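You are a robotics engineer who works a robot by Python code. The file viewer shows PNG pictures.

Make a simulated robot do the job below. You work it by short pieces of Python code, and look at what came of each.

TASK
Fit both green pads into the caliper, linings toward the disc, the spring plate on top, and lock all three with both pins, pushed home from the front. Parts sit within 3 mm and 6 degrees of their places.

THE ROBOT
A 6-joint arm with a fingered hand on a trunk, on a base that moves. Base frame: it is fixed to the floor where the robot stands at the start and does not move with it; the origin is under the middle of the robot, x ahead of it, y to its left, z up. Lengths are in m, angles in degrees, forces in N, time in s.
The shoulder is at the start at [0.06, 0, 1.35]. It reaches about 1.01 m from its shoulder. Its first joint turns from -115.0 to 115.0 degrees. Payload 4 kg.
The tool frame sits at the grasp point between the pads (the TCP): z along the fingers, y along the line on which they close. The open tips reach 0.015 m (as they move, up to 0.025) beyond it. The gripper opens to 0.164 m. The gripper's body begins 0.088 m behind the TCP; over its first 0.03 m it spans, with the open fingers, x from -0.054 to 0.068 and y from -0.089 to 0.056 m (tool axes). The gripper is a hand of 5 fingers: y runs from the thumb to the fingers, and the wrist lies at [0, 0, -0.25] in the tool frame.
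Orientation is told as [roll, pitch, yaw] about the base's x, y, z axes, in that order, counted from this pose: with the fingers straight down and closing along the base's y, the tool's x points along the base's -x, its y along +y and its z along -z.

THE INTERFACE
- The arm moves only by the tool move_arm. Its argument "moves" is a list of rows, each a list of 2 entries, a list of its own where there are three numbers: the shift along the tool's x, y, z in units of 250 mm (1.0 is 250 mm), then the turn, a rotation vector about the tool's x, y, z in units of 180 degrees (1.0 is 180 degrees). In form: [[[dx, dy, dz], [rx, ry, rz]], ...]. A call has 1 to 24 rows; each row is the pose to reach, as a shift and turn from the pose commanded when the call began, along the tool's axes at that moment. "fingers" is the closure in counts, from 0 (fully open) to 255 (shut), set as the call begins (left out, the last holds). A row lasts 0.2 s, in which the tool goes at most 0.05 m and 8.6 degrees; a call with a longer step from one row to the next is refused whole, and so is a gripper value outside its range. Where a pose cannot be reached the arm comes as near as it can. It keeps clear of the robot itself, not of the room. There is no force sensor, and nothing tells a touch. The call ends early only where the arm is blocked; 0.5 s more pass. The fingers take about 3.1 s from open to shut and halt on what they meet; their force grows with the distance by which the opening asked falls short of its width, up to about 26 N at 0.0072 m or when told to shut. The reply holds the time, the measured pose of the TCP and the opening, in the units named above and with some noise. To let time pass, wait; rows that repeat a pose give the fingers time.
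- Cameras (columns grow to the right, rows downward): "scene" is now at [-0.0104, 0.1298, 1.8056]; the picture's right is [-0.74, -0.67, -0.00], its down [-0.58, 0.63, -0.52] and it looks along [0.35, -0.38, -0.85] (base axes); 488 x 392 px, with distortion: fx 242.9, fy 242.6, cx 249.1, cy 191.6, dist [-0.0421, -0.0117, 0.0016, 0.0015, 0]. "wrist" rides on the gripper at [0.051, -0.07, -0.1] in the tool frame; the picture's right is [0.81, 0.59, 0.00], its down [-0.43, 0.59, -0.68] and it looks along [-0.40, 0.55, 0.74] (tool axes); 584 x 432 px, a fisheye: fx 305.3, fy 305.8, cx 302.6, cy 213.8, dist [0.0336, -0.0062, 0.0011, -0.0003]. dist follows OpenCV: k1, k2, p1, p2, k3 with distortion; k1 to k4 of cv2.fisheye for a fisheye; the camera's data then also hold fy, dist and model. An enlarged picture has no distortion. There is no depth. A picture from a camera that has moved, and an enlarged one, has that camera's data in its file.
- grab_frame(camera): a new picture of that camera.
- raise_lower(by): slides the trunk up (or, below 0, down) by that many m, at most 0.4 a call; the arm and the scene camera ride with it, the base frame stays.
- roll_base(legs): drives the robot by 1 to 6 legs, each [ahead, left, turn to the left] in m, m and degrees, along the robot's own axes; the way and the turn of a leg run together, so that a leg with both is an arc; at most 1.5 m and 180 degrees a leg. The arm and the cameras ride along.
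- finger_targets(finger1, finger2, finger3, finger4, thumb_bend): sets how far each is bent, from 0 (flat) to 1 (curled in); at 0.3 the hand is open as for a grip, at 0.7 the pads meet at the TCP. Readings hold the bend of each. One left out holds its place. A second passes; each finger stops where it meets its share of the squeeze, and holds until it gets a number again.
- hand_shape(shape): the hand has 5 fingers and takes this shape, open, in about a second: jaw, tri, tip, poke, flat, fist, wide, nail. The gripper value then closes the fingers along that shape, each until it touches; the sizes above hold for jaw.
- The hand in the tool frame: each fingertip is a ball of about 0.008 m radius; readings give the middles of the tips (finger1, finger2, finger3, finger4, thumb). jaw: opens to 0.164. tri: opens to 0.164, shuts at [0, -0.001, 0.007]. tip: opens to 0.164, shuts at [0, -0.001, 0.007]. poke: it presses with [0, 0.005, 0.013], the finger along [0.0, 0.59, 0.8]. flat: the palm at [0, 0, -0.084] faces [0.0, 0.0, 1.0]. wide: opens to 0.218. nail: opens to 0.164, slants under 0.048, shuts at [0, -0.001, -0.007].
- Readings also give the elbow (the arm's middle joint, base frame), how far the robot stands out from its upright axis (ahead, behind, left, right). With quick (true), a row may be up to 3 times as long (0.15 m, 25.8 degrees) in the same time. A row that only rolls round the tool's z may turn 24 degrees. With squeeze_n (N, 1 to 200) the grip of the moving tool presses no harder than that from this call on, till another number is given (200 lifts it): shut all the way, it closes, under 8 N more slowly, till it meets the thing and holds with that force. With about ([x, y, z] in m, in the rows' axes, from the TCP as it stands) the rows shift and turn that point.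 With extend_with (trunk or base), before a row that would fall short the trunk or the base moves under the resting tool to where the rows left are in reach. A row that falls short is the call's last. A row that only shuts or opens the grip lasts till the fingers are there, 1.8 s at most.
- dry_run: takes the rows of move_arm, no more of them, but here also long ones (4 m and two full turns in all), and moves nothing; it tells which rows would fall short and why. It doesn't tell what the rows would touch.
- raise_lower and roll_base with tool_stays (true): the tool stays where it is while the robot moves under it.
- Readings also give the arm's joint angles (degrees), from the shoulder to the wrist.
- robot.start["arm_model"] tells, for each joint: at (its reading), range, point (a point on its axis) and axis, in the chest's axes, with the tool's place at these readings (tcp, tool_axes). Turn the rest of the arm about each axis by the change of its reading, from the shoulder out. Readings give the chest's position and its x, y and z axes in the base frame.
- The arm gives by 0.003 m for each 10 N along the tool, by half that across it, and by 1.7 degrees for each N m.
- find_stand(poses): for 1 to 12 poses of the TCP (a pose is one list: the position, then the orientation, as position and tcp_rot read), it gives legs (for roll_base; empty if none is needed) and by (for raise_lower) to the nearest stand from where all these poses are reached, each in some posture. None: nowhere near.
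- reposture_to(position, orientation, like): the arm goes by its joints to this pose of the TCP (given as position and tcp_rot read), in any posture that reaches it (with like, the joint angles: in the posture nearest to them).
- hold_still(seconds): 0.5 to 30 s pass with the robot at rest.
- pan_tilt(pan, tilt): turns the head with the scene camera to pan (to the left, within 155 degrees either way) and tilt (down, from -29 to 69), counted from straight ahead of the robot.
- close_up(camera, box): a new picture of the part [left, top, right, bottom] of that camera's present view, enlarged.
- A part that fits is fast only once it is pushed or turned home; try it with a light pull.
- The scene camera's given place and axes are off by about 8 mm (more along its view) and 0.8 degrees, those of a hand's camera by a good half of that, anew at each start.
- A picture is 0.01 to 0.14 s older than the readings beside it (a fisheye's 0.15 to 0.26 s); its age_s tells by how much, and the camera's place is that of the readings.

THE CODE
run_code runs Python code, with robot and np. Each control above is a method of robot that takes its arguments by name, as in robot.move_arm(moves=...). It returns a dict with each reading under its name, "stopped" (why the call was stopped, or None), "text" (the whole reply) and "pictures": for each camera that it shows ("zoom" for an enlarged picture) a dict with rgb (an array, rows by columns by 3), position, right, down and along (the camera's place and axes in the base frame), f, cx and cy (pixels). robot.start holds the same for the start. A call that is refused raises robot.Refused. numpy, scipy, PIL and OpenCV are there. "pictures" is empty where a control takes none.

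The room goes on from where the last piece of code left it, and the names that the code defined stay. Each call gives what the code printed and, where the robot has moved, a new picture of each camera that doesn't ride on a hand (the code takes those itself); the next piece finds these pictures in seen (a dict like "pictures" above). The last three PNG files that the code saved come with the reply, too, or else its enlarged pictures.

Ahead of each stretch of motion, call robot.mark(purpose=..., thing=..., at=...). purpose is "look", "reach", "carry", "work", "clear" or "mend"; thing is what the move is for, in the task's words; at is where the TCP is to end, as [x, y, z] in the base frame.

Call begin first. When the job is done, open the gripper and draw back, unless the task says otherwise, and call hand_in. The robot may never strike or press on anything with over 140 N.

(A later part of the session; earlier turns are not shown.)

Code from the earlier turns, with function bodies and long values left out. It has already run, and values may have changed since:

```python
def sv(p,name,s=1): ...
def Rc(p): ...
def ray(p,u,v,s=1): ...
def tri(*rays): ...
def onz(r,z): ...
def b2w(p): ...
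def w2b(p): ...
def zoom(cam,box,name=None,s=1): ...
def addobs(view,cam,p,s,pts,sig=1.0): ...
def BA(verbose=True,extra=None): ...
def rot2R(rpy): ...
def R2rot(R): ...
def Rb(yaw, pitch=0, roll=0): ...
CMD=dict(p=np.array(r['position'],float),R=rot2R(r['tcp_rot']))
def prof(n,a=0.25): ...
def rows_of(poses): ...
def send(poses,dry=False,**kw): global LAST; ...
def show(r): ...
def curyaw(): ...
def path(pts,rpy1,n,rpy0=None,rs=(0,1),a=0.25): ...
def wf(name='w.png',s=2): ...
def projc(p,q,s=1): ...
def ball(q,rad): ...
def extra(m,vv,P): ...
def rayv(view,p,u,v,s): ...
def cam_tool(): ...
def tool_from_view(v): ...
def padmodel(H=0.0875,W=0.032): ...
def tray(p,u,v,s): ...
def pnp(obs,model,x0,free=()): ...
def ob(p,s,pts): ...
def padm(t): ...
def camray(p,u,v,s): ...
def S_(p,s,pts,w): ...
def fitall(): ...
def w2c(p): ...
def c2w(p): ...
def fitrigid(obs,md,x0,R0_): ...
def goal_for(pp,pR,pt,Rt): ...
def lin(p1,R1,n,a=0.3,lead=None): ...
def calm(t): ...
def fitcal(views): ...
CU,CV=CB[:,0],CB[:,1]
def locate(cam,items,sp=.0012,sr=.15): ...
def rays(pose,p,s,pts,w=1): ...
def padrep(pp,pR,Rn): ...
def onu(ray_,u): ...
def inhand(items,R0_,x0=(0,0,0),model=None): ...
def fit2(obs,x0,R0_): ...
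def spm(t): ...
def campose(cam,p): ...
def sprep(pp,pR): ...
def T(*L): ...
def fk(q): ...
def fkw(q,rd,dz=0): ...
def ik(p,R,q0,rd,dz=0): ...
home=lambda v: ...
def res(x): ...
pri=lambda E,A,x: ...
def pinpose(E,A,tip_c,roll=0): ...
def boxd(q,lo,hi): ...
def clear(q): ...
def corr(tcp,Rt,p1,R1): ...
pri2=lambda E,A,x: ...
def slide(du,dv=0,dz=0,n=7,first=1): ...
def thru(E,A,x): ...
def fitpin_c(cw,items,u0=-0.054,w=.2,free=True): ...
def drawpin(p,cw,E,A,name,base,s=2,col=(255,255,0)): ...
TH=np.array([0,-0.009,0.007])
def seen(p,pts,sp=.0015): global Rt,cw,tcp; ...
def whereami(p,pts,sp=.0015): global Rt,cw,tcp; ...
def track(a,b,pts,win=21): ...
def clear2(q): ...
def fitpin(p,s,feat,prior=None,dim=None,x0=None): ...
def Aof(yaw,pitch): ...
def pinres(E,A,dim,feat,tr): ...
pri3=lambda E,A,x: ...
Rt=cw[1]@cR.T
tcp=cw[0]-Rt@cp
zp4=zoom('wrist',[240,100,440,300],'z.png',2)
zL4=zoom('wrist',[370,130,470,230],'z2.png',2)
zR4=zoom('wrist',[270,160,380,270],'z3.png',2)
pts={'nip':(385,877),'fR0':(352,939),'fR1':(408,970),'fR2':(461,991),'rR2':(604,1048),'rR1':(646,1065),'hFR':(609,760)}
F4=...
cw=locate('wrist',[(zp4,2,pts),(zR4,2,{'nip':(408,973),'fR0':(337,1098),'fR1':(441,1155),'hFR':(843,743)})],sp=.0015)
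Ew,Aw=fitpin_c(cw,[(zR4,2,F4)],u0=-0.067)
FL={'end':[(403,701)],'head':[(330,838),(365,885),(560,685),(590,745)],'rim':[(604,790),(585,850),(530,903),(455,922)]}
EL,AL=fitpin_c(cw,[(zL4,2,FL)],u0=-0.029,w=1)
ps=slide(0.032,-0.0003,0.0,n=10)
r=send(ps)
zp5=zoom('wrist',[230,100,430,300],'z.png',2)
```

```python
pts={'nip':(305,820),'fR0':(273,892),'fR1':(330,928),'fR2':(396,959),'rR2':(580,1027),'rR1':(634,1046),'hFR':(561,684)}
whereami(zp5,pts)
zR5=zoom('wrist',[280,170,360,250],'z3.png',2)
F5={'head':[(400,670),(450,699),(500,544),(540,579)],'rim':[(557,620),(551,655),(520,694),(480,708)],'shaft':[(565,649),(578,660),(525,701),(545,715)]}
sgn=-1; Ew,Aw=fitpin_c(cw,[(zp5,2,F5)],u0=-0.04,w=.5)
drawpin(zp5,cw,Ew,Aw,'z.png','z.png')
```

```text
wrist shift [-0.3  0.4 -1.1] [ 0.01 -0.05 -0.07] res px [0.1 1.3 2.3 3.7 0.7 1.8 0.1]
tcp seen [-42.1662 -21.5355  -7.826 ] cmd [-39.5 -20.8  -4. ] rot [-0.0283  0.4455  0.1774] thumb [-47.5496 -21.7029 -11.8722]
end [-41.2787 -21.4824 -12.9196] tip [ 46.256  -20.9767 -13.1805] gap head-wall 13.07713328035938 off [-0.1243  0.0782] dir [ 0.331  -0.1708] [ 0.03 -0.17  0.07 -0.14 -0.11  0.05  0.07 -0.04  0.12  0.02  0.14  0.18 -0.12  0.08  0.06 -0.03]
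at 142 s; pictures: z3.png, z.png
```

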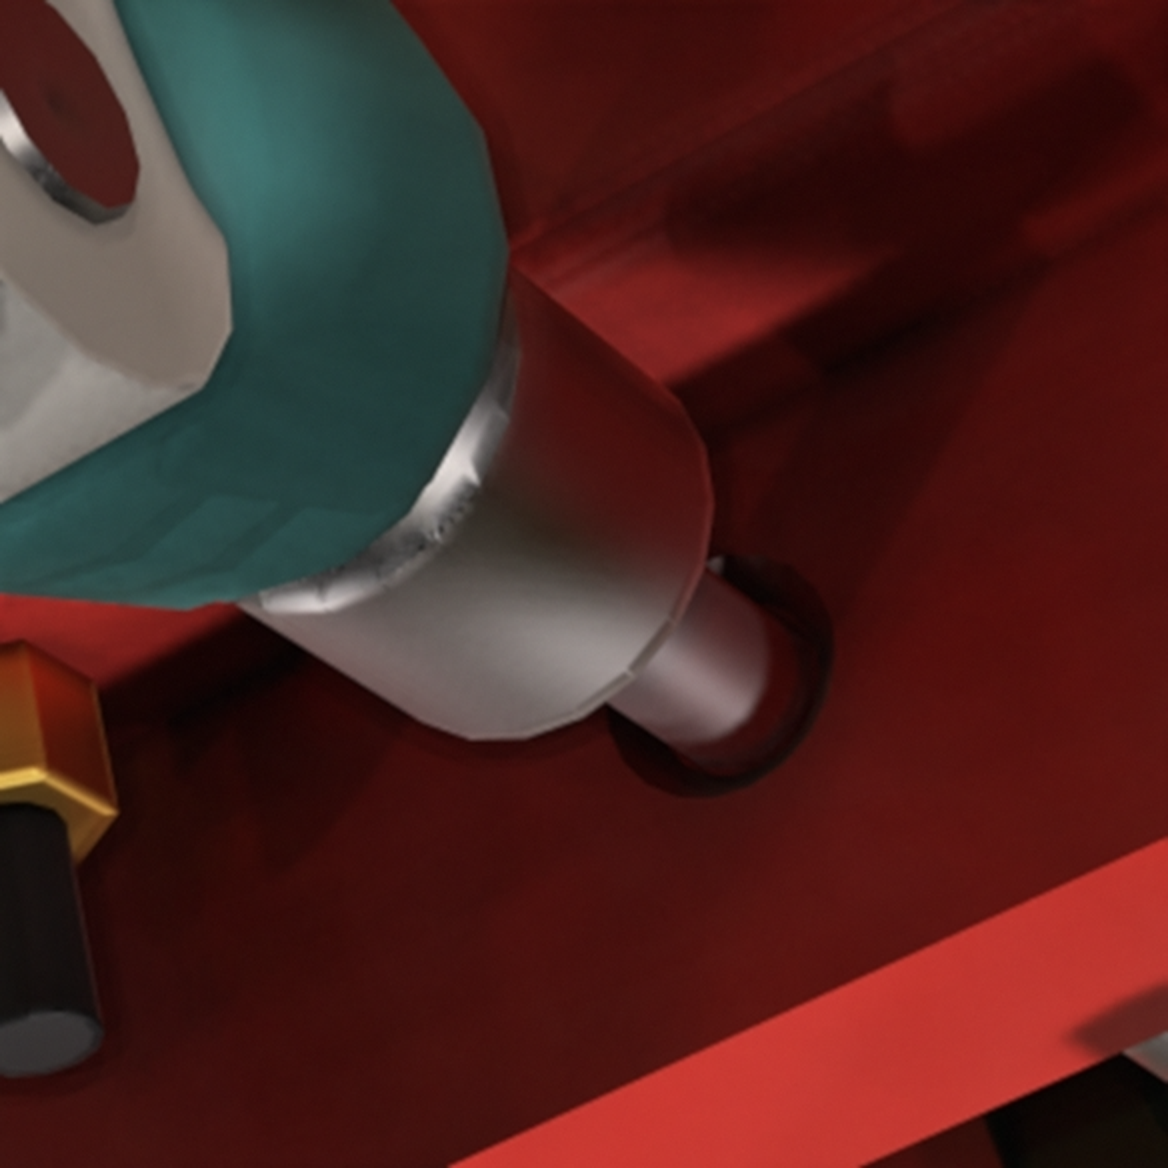

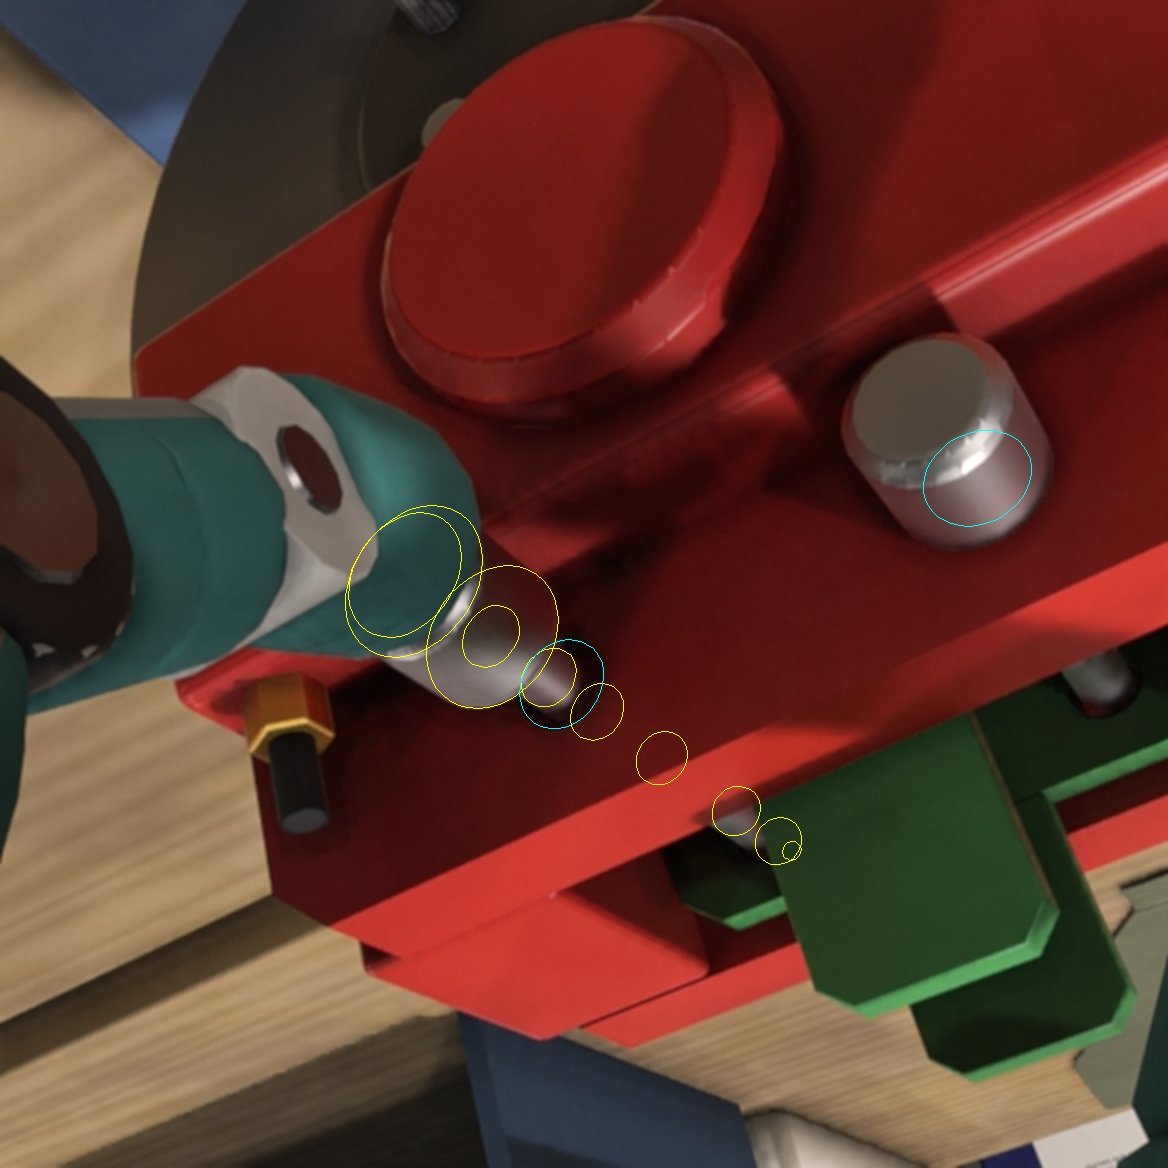

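```python
ps=slide(0.0175,0.0002,-0.0003,n=7)
robot.mark(purpose='work',thing='second pin (press home)',at=[float(x) for x in ps[-1][0]])
r=send(ps); print(r['bend'],r['fingertips'][4])
zp6=zoom('wrist',[215,100,415,300],'z.png',2)
zR6=zoom('wrist',[265,165,345,245],'z3.png',2)
```

```text
t 144.3 stopped None pos_b [ 0.7728 -0.1179  0.9993] err mm [-6.7  0.9 -0.9] rot err [0.08 0.6  0.2 ] grip 0.067 joints [-7.6, 18.3, 0.0, 104.5, -2.9, 38.8, 8.0] chest [0.0606, -0.2249, 1.0979]
[0.33, 0.0, 0.0, 0.33, 0.7] [0.0, -0.0061, 0.0033]
at 144 s; pictures: scene, z.png, z3.png
```

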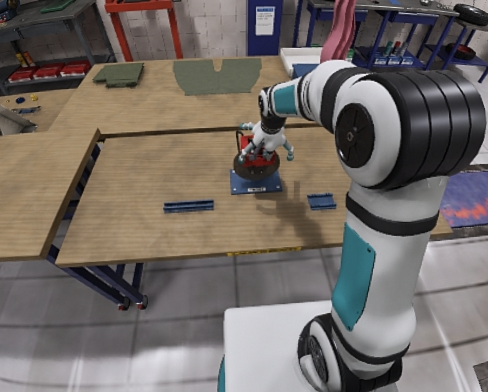

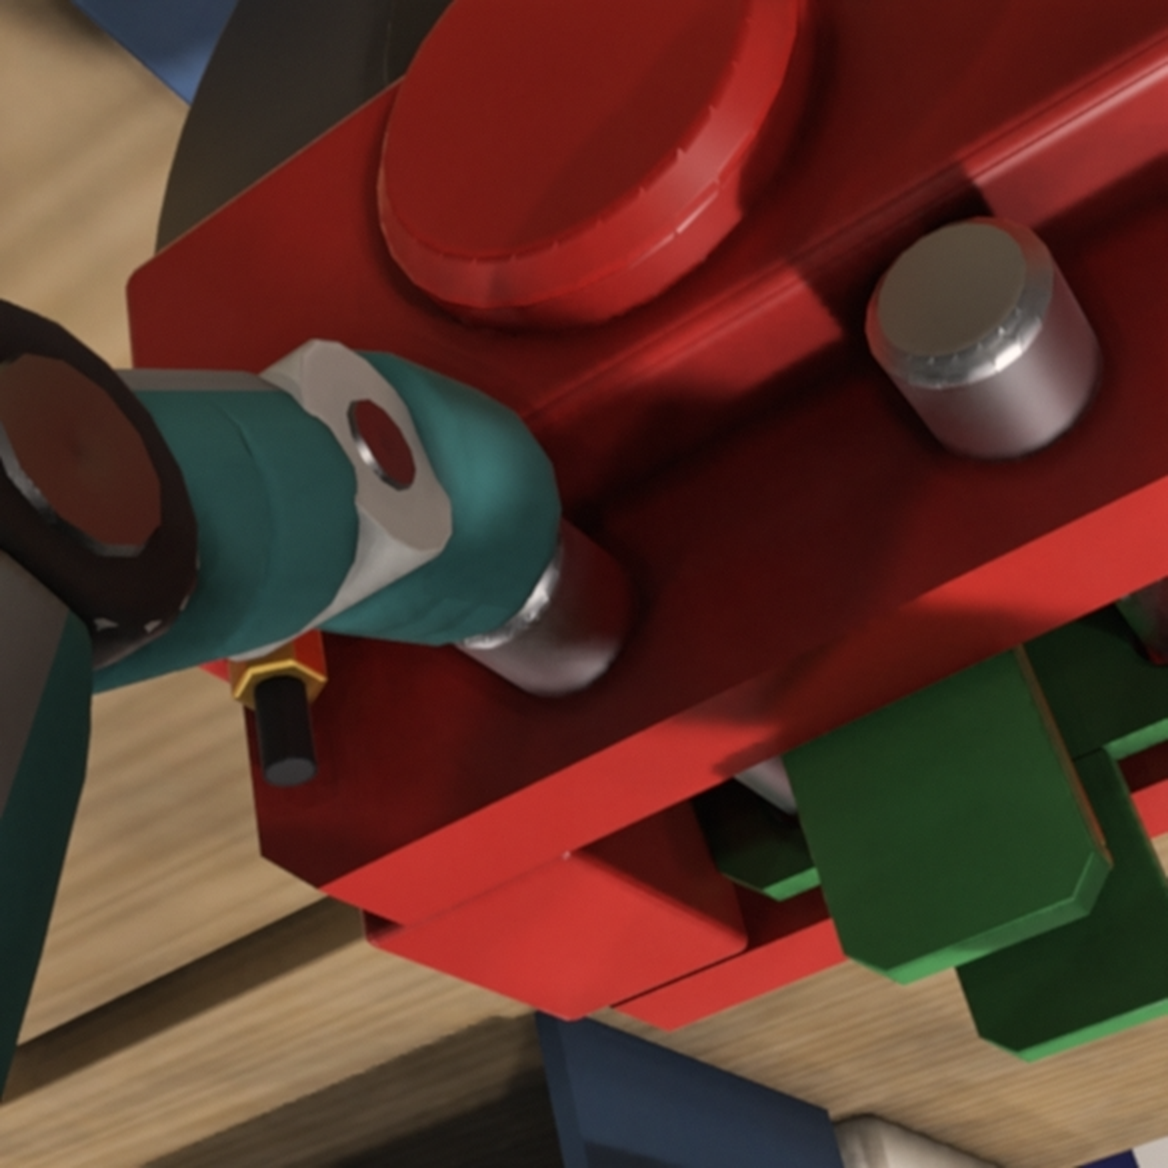

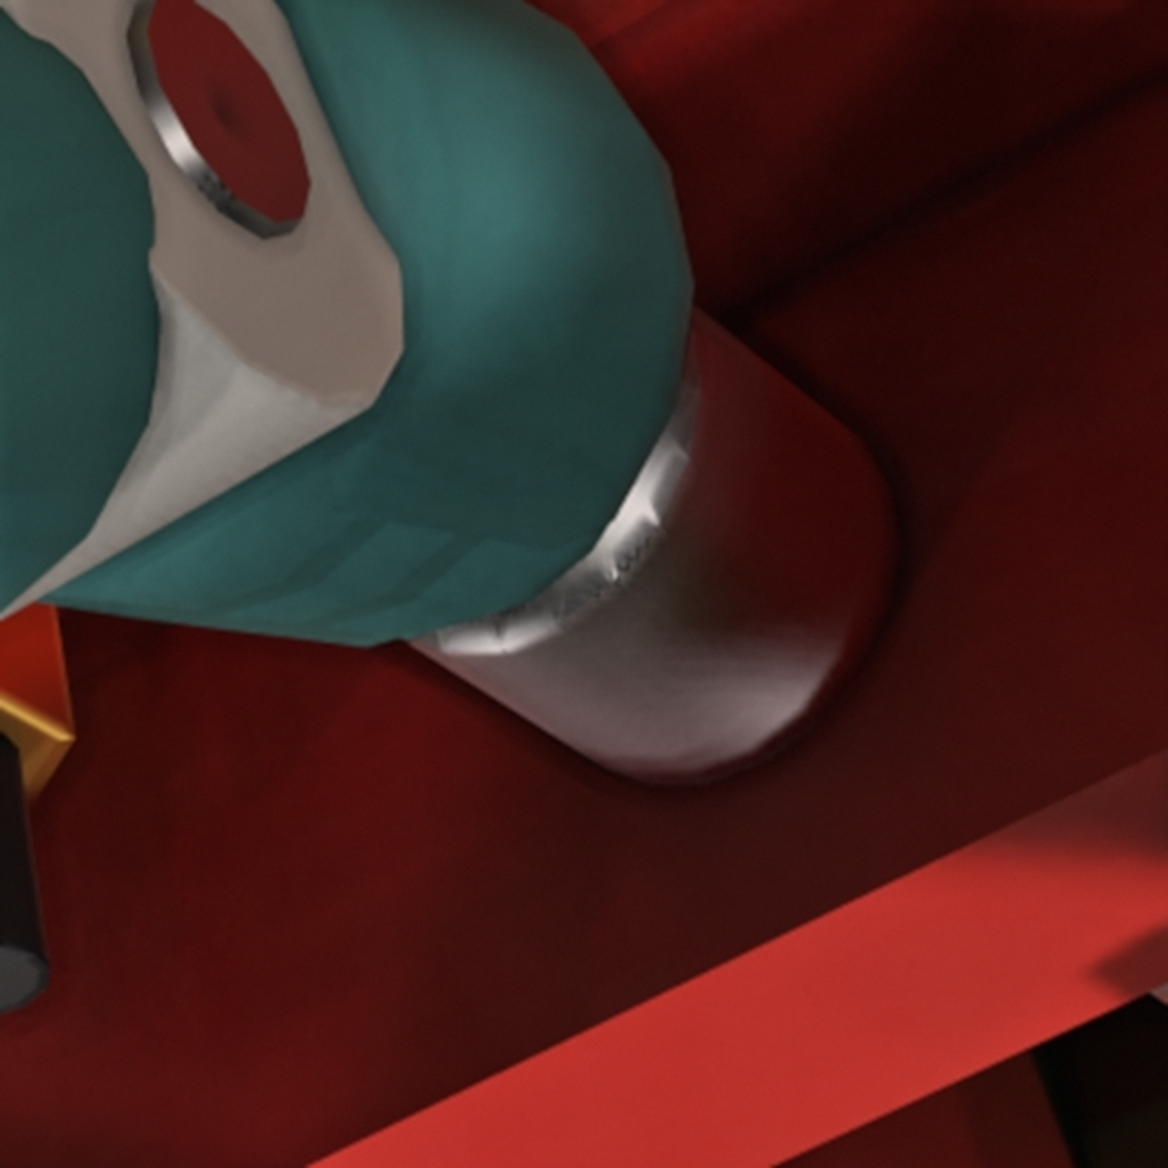

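```python
pts={'nip':(290,772),'fR0':(262,854),'fR1':(320,890),'fR2':(399,925),'rR2':(610,1006),'rR1':(668,1030)}
whereami(zp6,pts)
F6_={'head':[(450,668),(560,745),(720,322),(820,402)],'rim':[(895,520),(880,610),(820,705),(750,765),(680,786)]}
sgn=-1; Ew,Aw=fitpin_c(cw,[(zR6,2,F6_)],u0=-0.029,w=1)
FL6={'end':[(952,285)],'head':[(900,398),(935,437),(1060,275),(1090,327)],'rim':[(1102,368),(1085,415),(1045,449),(990,459)]}
sgn=1; EL,AL=fitpin_c(cw,[(zp6,2,FL6)],u0=-0.029,w=1); sgn=-1
drawpin(zR6,cw,Ew,Aw,'z3.png','z3.png')
```

```text
wrist shift [ 1.5  0.9 -1.1] [ 0.02 -0.03 -0.04] res px [0.6 0.9 2.4 3.2 0.6 1. ]
tcp seen [-27.6422 -20.5409  -6.8923] cmd [-22.  -20.6  -4.3] rot [0.1164 0.7182 0.1595] thumb [-32.3812 -20.5864 -11.9559]
end [-28.1125 -21.0036 -13.1481] tip [ 59.4226 -21.4639 -12.9818] gap head-wall -0.08915047914411986 off [ 0.0454 -0.008 ] dir [-0.3013  0.1089] [ 0.11  0.22  0.18  0.28  0.18 -0.04 -0.17  0.03  0.11  0.09 -0.02 -0.1   0.04]
end [-28.9649  21.7293 -13.0889] tip [ 58.5574  20.1537 -13.1206] gap head-wall 0.7653665118920304 off [0.1738 0.0031] dir [-1.0314 -0.0208] [ 0.09  0.    0.1   0.34 -0.13  0.05  0.31  0.25  0.16  0.04 -0.34  0.35  0.01 -0.34 -0.01]
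at 144 s; pictures: z3.png
```

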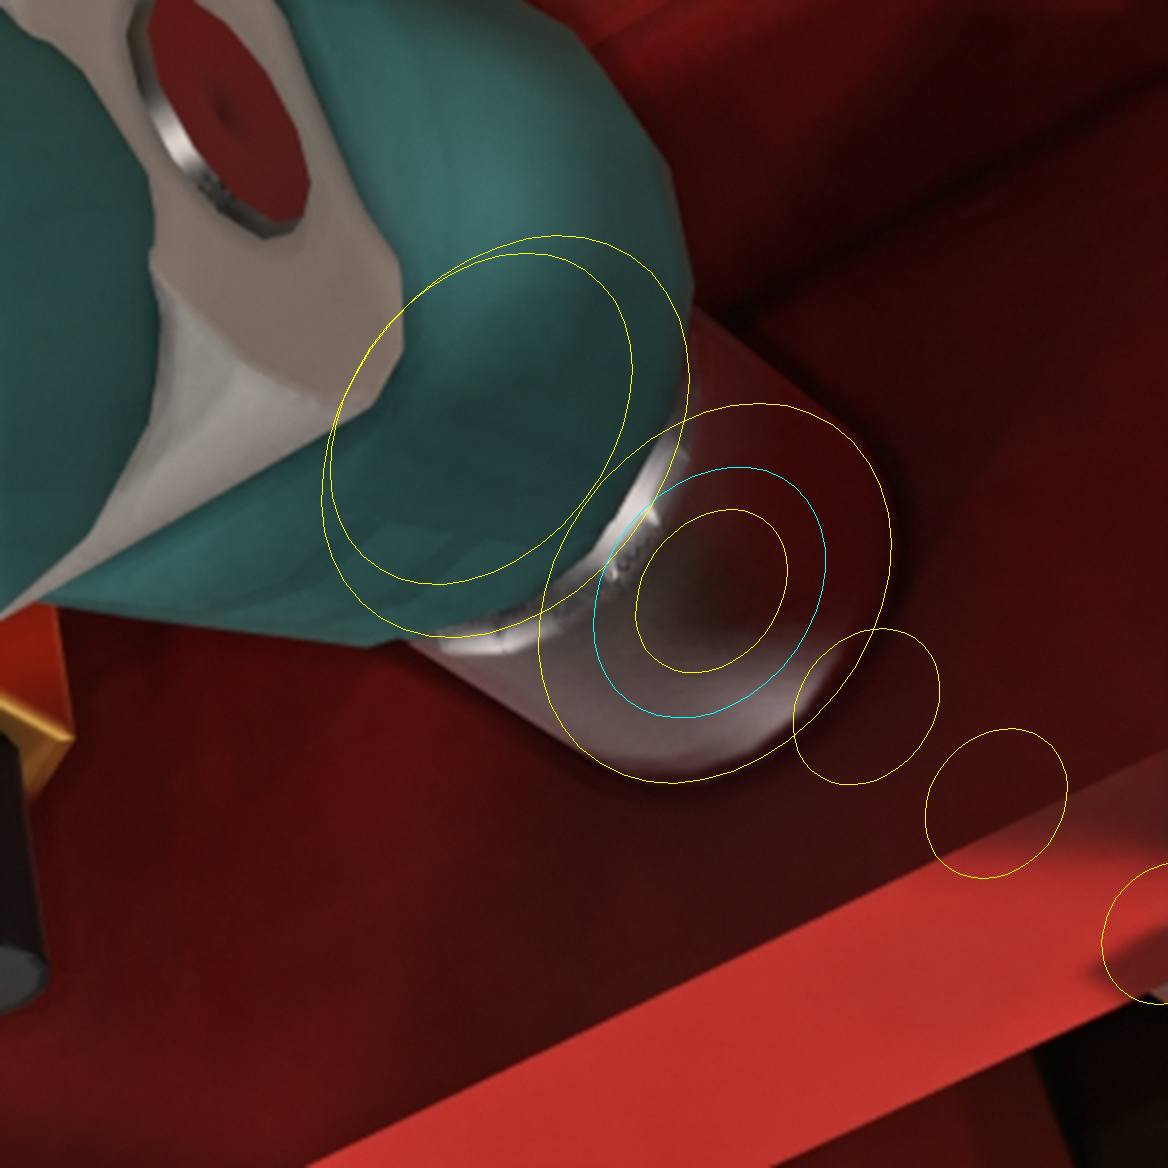

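```python
ps=slide(-0.014,0.0,0.001,n=4)
robot.mark(purpose='clear',thing='second pin',at=[float(x) for x in ps[-1][0]])
r=send(ps); print(r['bend'],r['fingertips'][4])
zp7=zoom('wrist',[220,100,420,300],'z.png',2)
zR7=zoom('wrist',[275,165,355,245],'z3.png',2)
zL7=zoom('wrist',[350,125,430,205],'z2.png',2)
```

```text
t 145.6 stopped None pos_b [ 0.766  -0.1193  1.001 ] err mm [ 0.5 -0.3 -0.2] rot err [0.1 0.1 0.1] grip 0.0671 joints [-7.8, 16.4, 0.0, 106.8, -3.1, 37.8, 8.4] chest [0.0639, -0.2252, 1.0989]
[0.33, 0.0, 0.0, 0.33, 0.7] [0.0002, -0.0063, 0.0041]
at 146 s; pictures: scene, z.png, z3.png, z2.png
```

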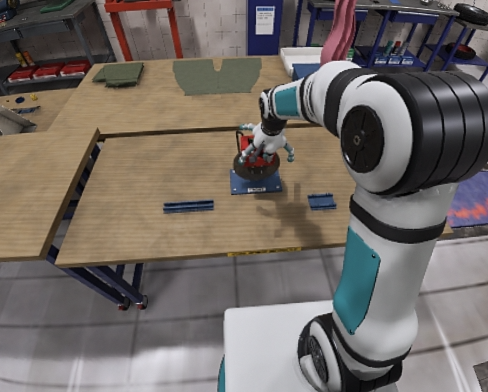

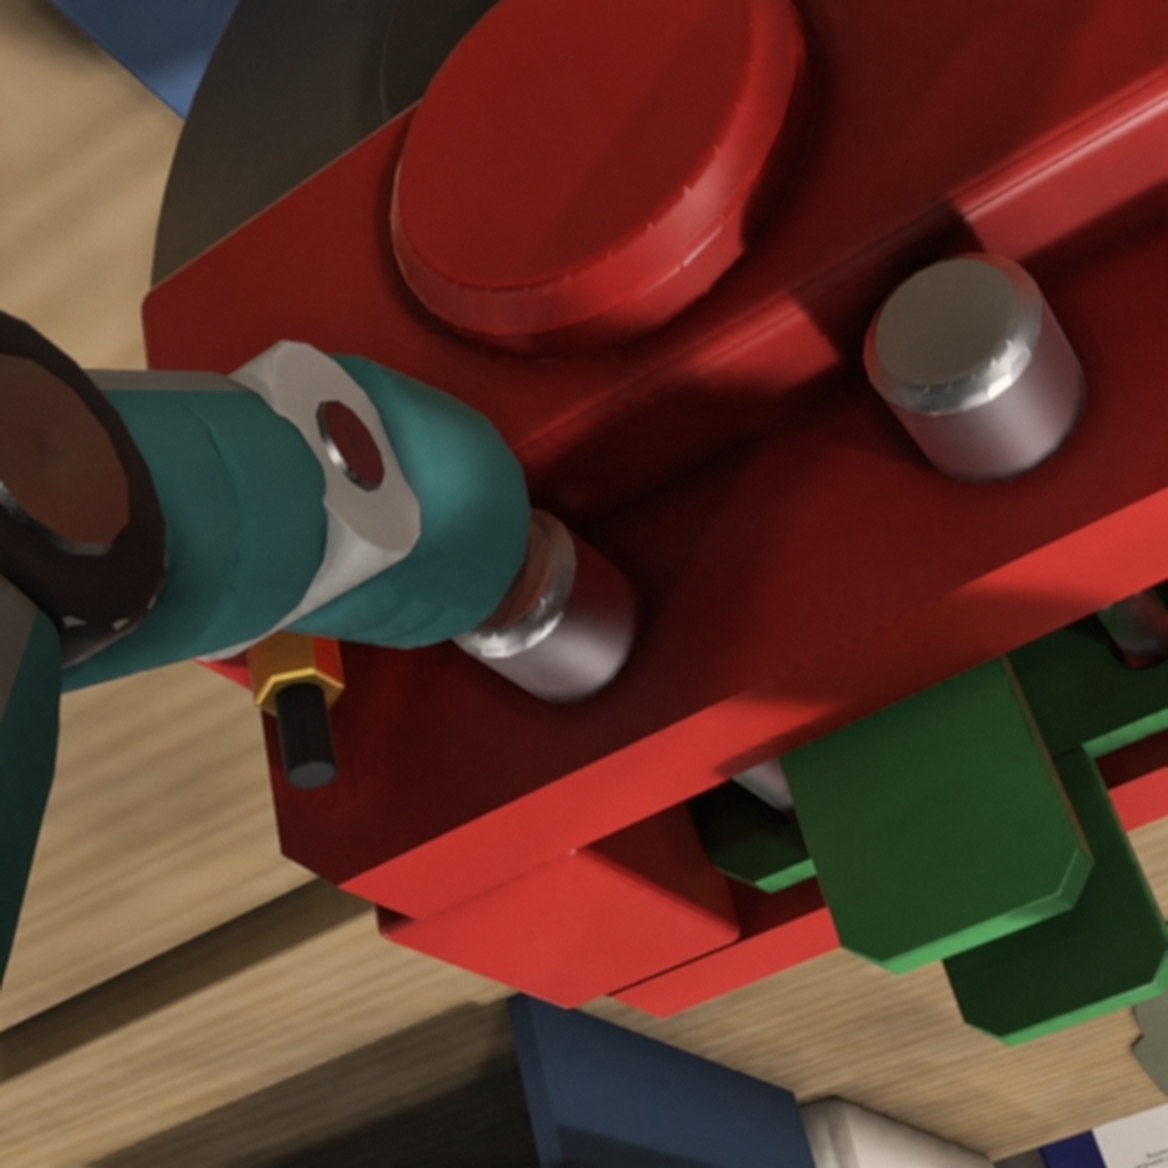

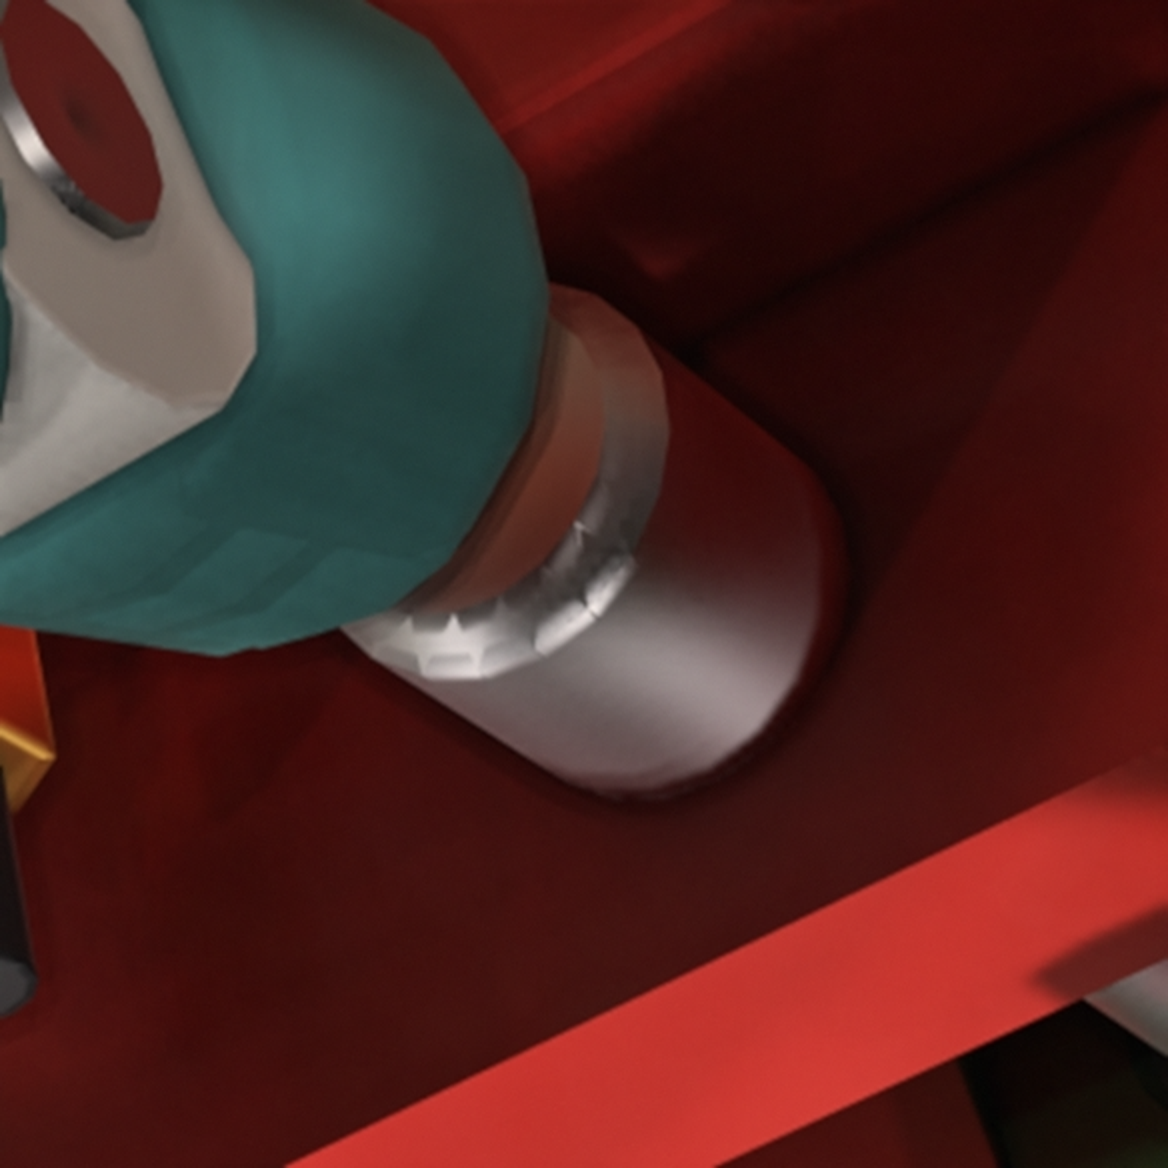

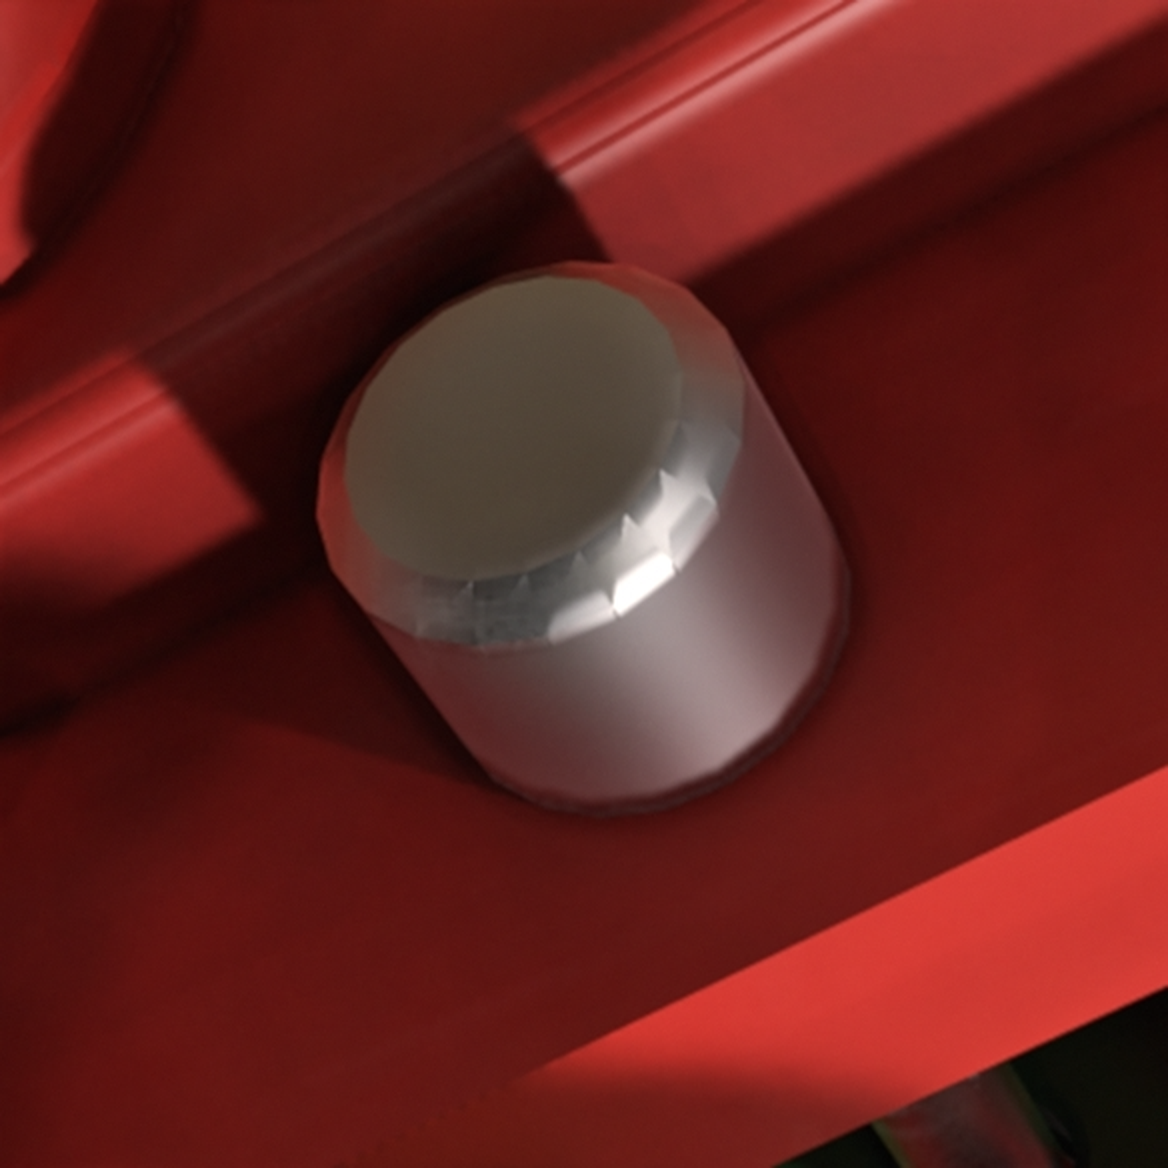

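```python
pts={'nip':(313,774),'fR0':(282,853),'fR1':(339,888),'fR2':(412,922),'rR2':(608,995),'rR1':(664,1019)}
zE=zoom('wrist',[420,90,540,210],'z1.png',2)
whereami(zp7,pts)
F7={'head':[(420,692),(540,769),(690,371),(780,440)],'rim':[(848,560),(838,630),(775,730),(710,781),(640,801)]}
sgn=-1; Ew,Aw=fitpin_c(cw,[(zR7,2,F7)],u0=-0.029,w=1)
FL7={'end':[(513,429)],'head':[(390,641),(470,753),(760,395),(830,522)],'rim':[(850,590),(830,677),(770,757),(690,802),(600,816)]}
sgn=1; EL,AL=fitpin_c(cw,[(zL7,2,FL7)],u0=-0.029,w=1); sgn=-1
drawpin(zR7,cw,Ew,Aw,'z3.png','z3.png');drawpin(zL7,cw,EL,AL,'z2.png','z2.png')
```

```text
wrist shift [ 0.9  0.6 -1.1] [ 0.01 -0.01 -0.  ] res px [0.9 0.9 2.  3.6 1.  1.1]
tcp seen [-34.8001 -21.2158  -5.1554] cmd [-36.  -20.6  -3.3] rot [0.0832 0.1435 0.0868] thumb [-39.4181 -21.0561 -11.0874]
end [-28.255  -21.1537 -13.0674] tip [ 59.2814 -21.1255 -13.1801] gap head-wall 0.053195187452117 off [0.0132 0.0053] dir [ 0.0185 -0.0738] [ 0.16  0.13  0.06  0.2   0.12  0.03 -0.13 -0.02  0.06  0.03  0.01  0.01 -0.02]
end [-28.5546  21.267  -13.0986] tip [ 58.9812  20.9404 -13.1224] gap head-wall 0.3529005234452539 off [ 0.0266 -0.0044] dir [-0.2138 -0.0156] [-0.01 -0.06  0.01 -0.06  0.01 -0.01  0.07 -0.   -0.06  0.04  0.   -0.04  0.05 -0.01 -0.07 -0.01]
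at 146 s; pictures: z1.png, z3.png, z2.png
```

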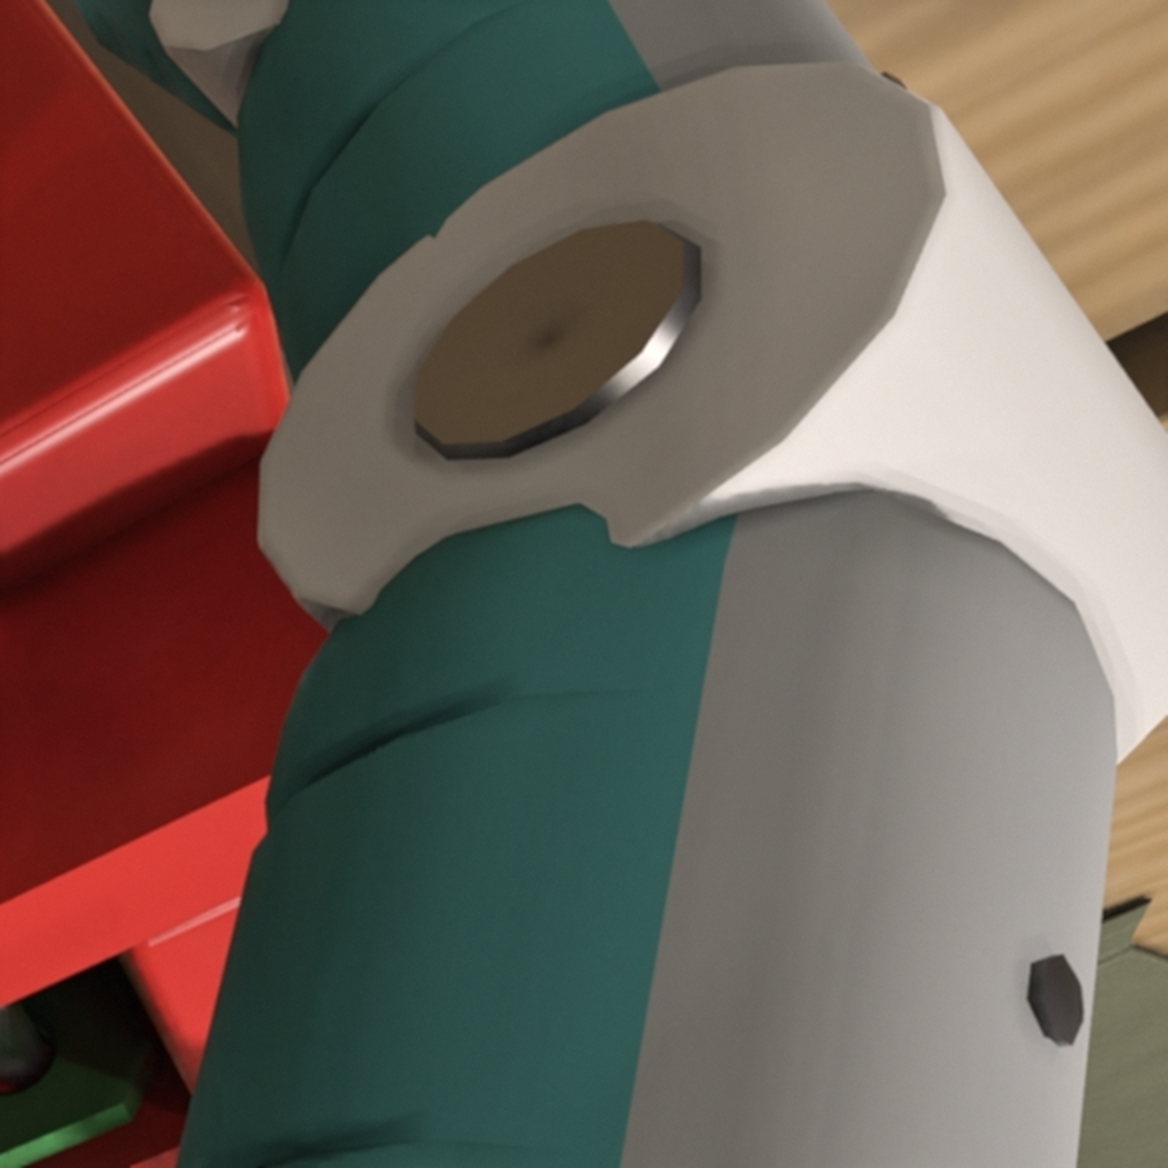

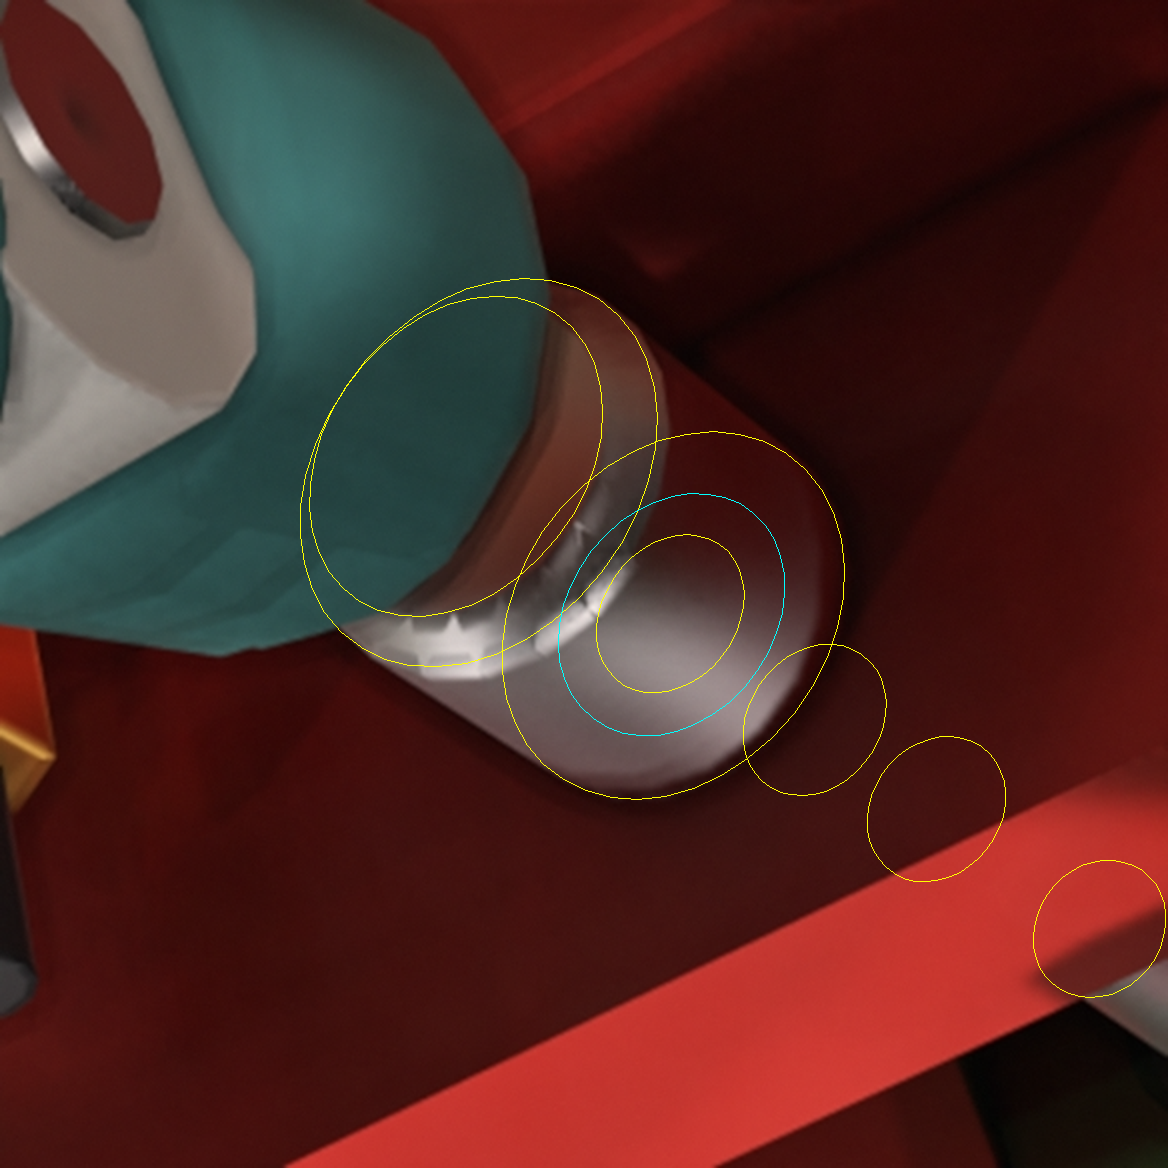

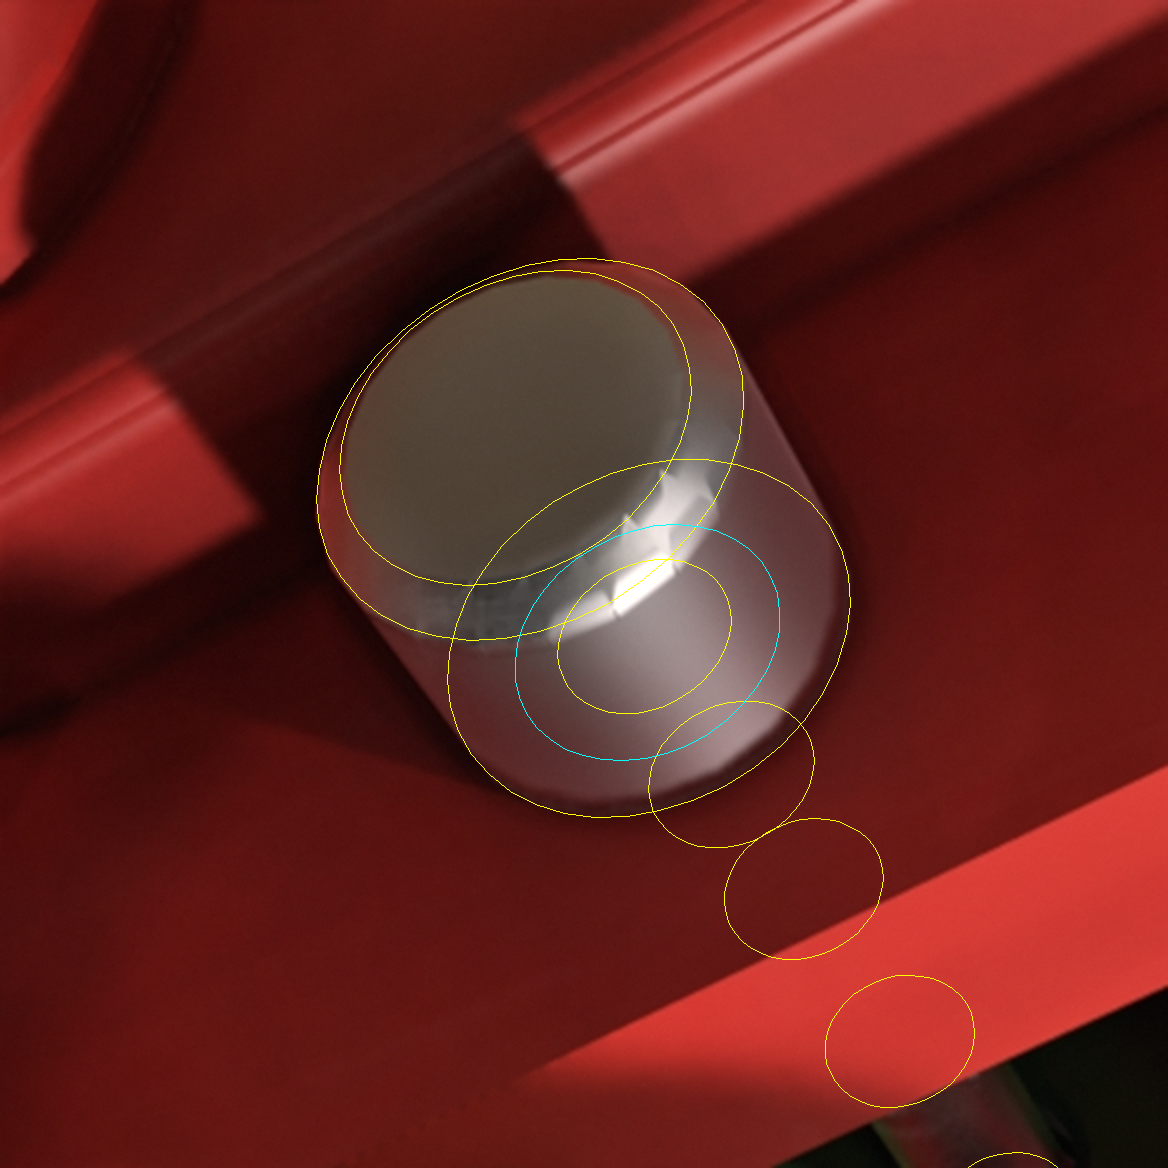

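```python
c=w2b(CMD['p'])
ps=path([[c[0]-0.03,c[1],c[2]+0.05],[0.68,-0.17,1.10],[0.64,-0.28,1.10]],[15,0,-88.5],12,a=0.3)
tips2=np.array([[.086,-.028,.007],[.053,.073,.007],[-.053,.073,.007],[-.086,-.028,.007],[0,-.008,.005],[0,-.09,.007],[.068,.095,-.0115]])
for p_,R_ in ps: print(np.round(w2b(p_),3),np.round([clear2(p_+R_@t)*1e3 for t in tips2]))
send(ps,dry=True)
```

```text
[ 0.763 -0.119  1.005] [37. 17. 23. 51. 23. 84. 39.]
[ 0.757 -0.12   1.015] [47. 17. 32. 62. 35. 91. 43.]
[ 0.745 -0.125  1.03 ] [ 64.  23.  47.  82.  49. 105.  52.]
[ 0.728 -0.137  1.049] [ 81.  38.  69. 108.  71. 128.  64.]
[ 0.711 -0.153  1.066] [102.  57.  91. 137.  95. 153.  78.]
[ 0.694 -0.174  1.079] [123.  75. 114. 165. 118. 175.  92.]
[ 0.679 -0.197  1.088] [144.  95. 139. 192. 141. 197. 106.]
[ 0.665 -0.221  1.095] [162. 116. 164. 218. 165. 220. 122.]
[ 0.654 -0.246  1.098] [174. 129. 187. 242. 187. 241. 138.]
[ 0.646 -0.265  1.1  ] [184. 140. 205. 259. 203. 256. 148.]
[ 0.641 -0.276  1.1  ] [190. 147. 214. 269. 213. 265. 153.]
[ 0.64 -0.28  1.1 ] [192. 150. 217. 272. 216. 268. 154.]
steps 12 0.029160940863871505 0.500566568826188
every row is in reach
fingertips at the last pose, as now bent (base frame): [[0.518, -0.388, 1.086], [0.622, -0.431, 1.134], [0.581, -0.563, 1.134], [0.471, -0.539, 1.087], [0.511, -0.469, 1.093]]
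at 146 s; pictures: scene
```

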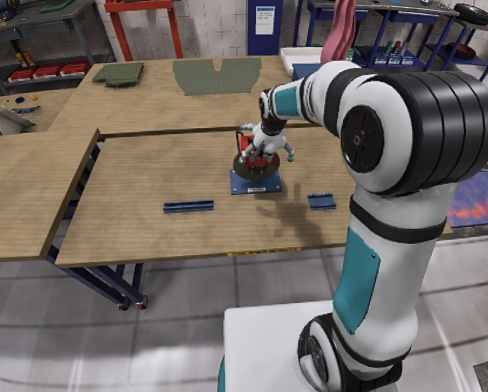

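```python
robot.mark(purpose='clear',thing='caliper with both pins',at=[float(x) for x in ps[-1][0]])
r=send(ps,fingers=0); print(r['text'])
zs=zoom('scene',[222,118,294,176],'zs.png',2.5)
pw=wf('w.png',2)
```

```text
t 148.7 stopped None pos_b [ 0.6395 -0.2804  1.0982] err mm [-0.5 -0.4 -1.8] rot err [ 0.11 -0.3   0.3 ] grip 0.1642 joints [13.6, -5.7, 0.0, 117.4, 5.1, 53.6, -17.5] chest [0.0624, -0.2249, 1.0989]
t: 148.7
position: [0.5159, -0.4706, 1.0982]
tcp_rot: [15.3, 0.1, -106.9]
grip_width: 0.1642
shape: tip
bend: [0.0, 0.3, 0.3, 0.0, 0.3]
fingertips: [[0.1119, -0.0361, -0.0095], [0.0519, 0.0728, 0.0072], [-0.0528, 0.0722, 0.0067], [-0.1127, -0.0374, -0.0108], [-0.0003, -0.0902, 0.0067]]
joint angles: [13.6, -5.7, 0.0, 117.4, 5.1, 53.6, -17.5]
elbow: [0.1196, -0.2474, 1.455]
joints allow a turn about the tool's z of: [190.0, -150.0]
trunk travel left (down, up): [-0.625, 0.365]
robot x, y, heading: [0.0649, -0.2256, -18.2]
stands out: [0.596, 0.349, 0.308, 0.309]
chest position: [0.0624, -0.2249, 1.0989]
chest axes: [[0.949, -0.3153, -0.0006], [0.3153, 0.949, -0.0006], [0.0008, 0.0004, 1.0]]
head pan, tilt: [-4.9, 52.0]
at 149 s; pictures: scene, zs.png, w.png
```

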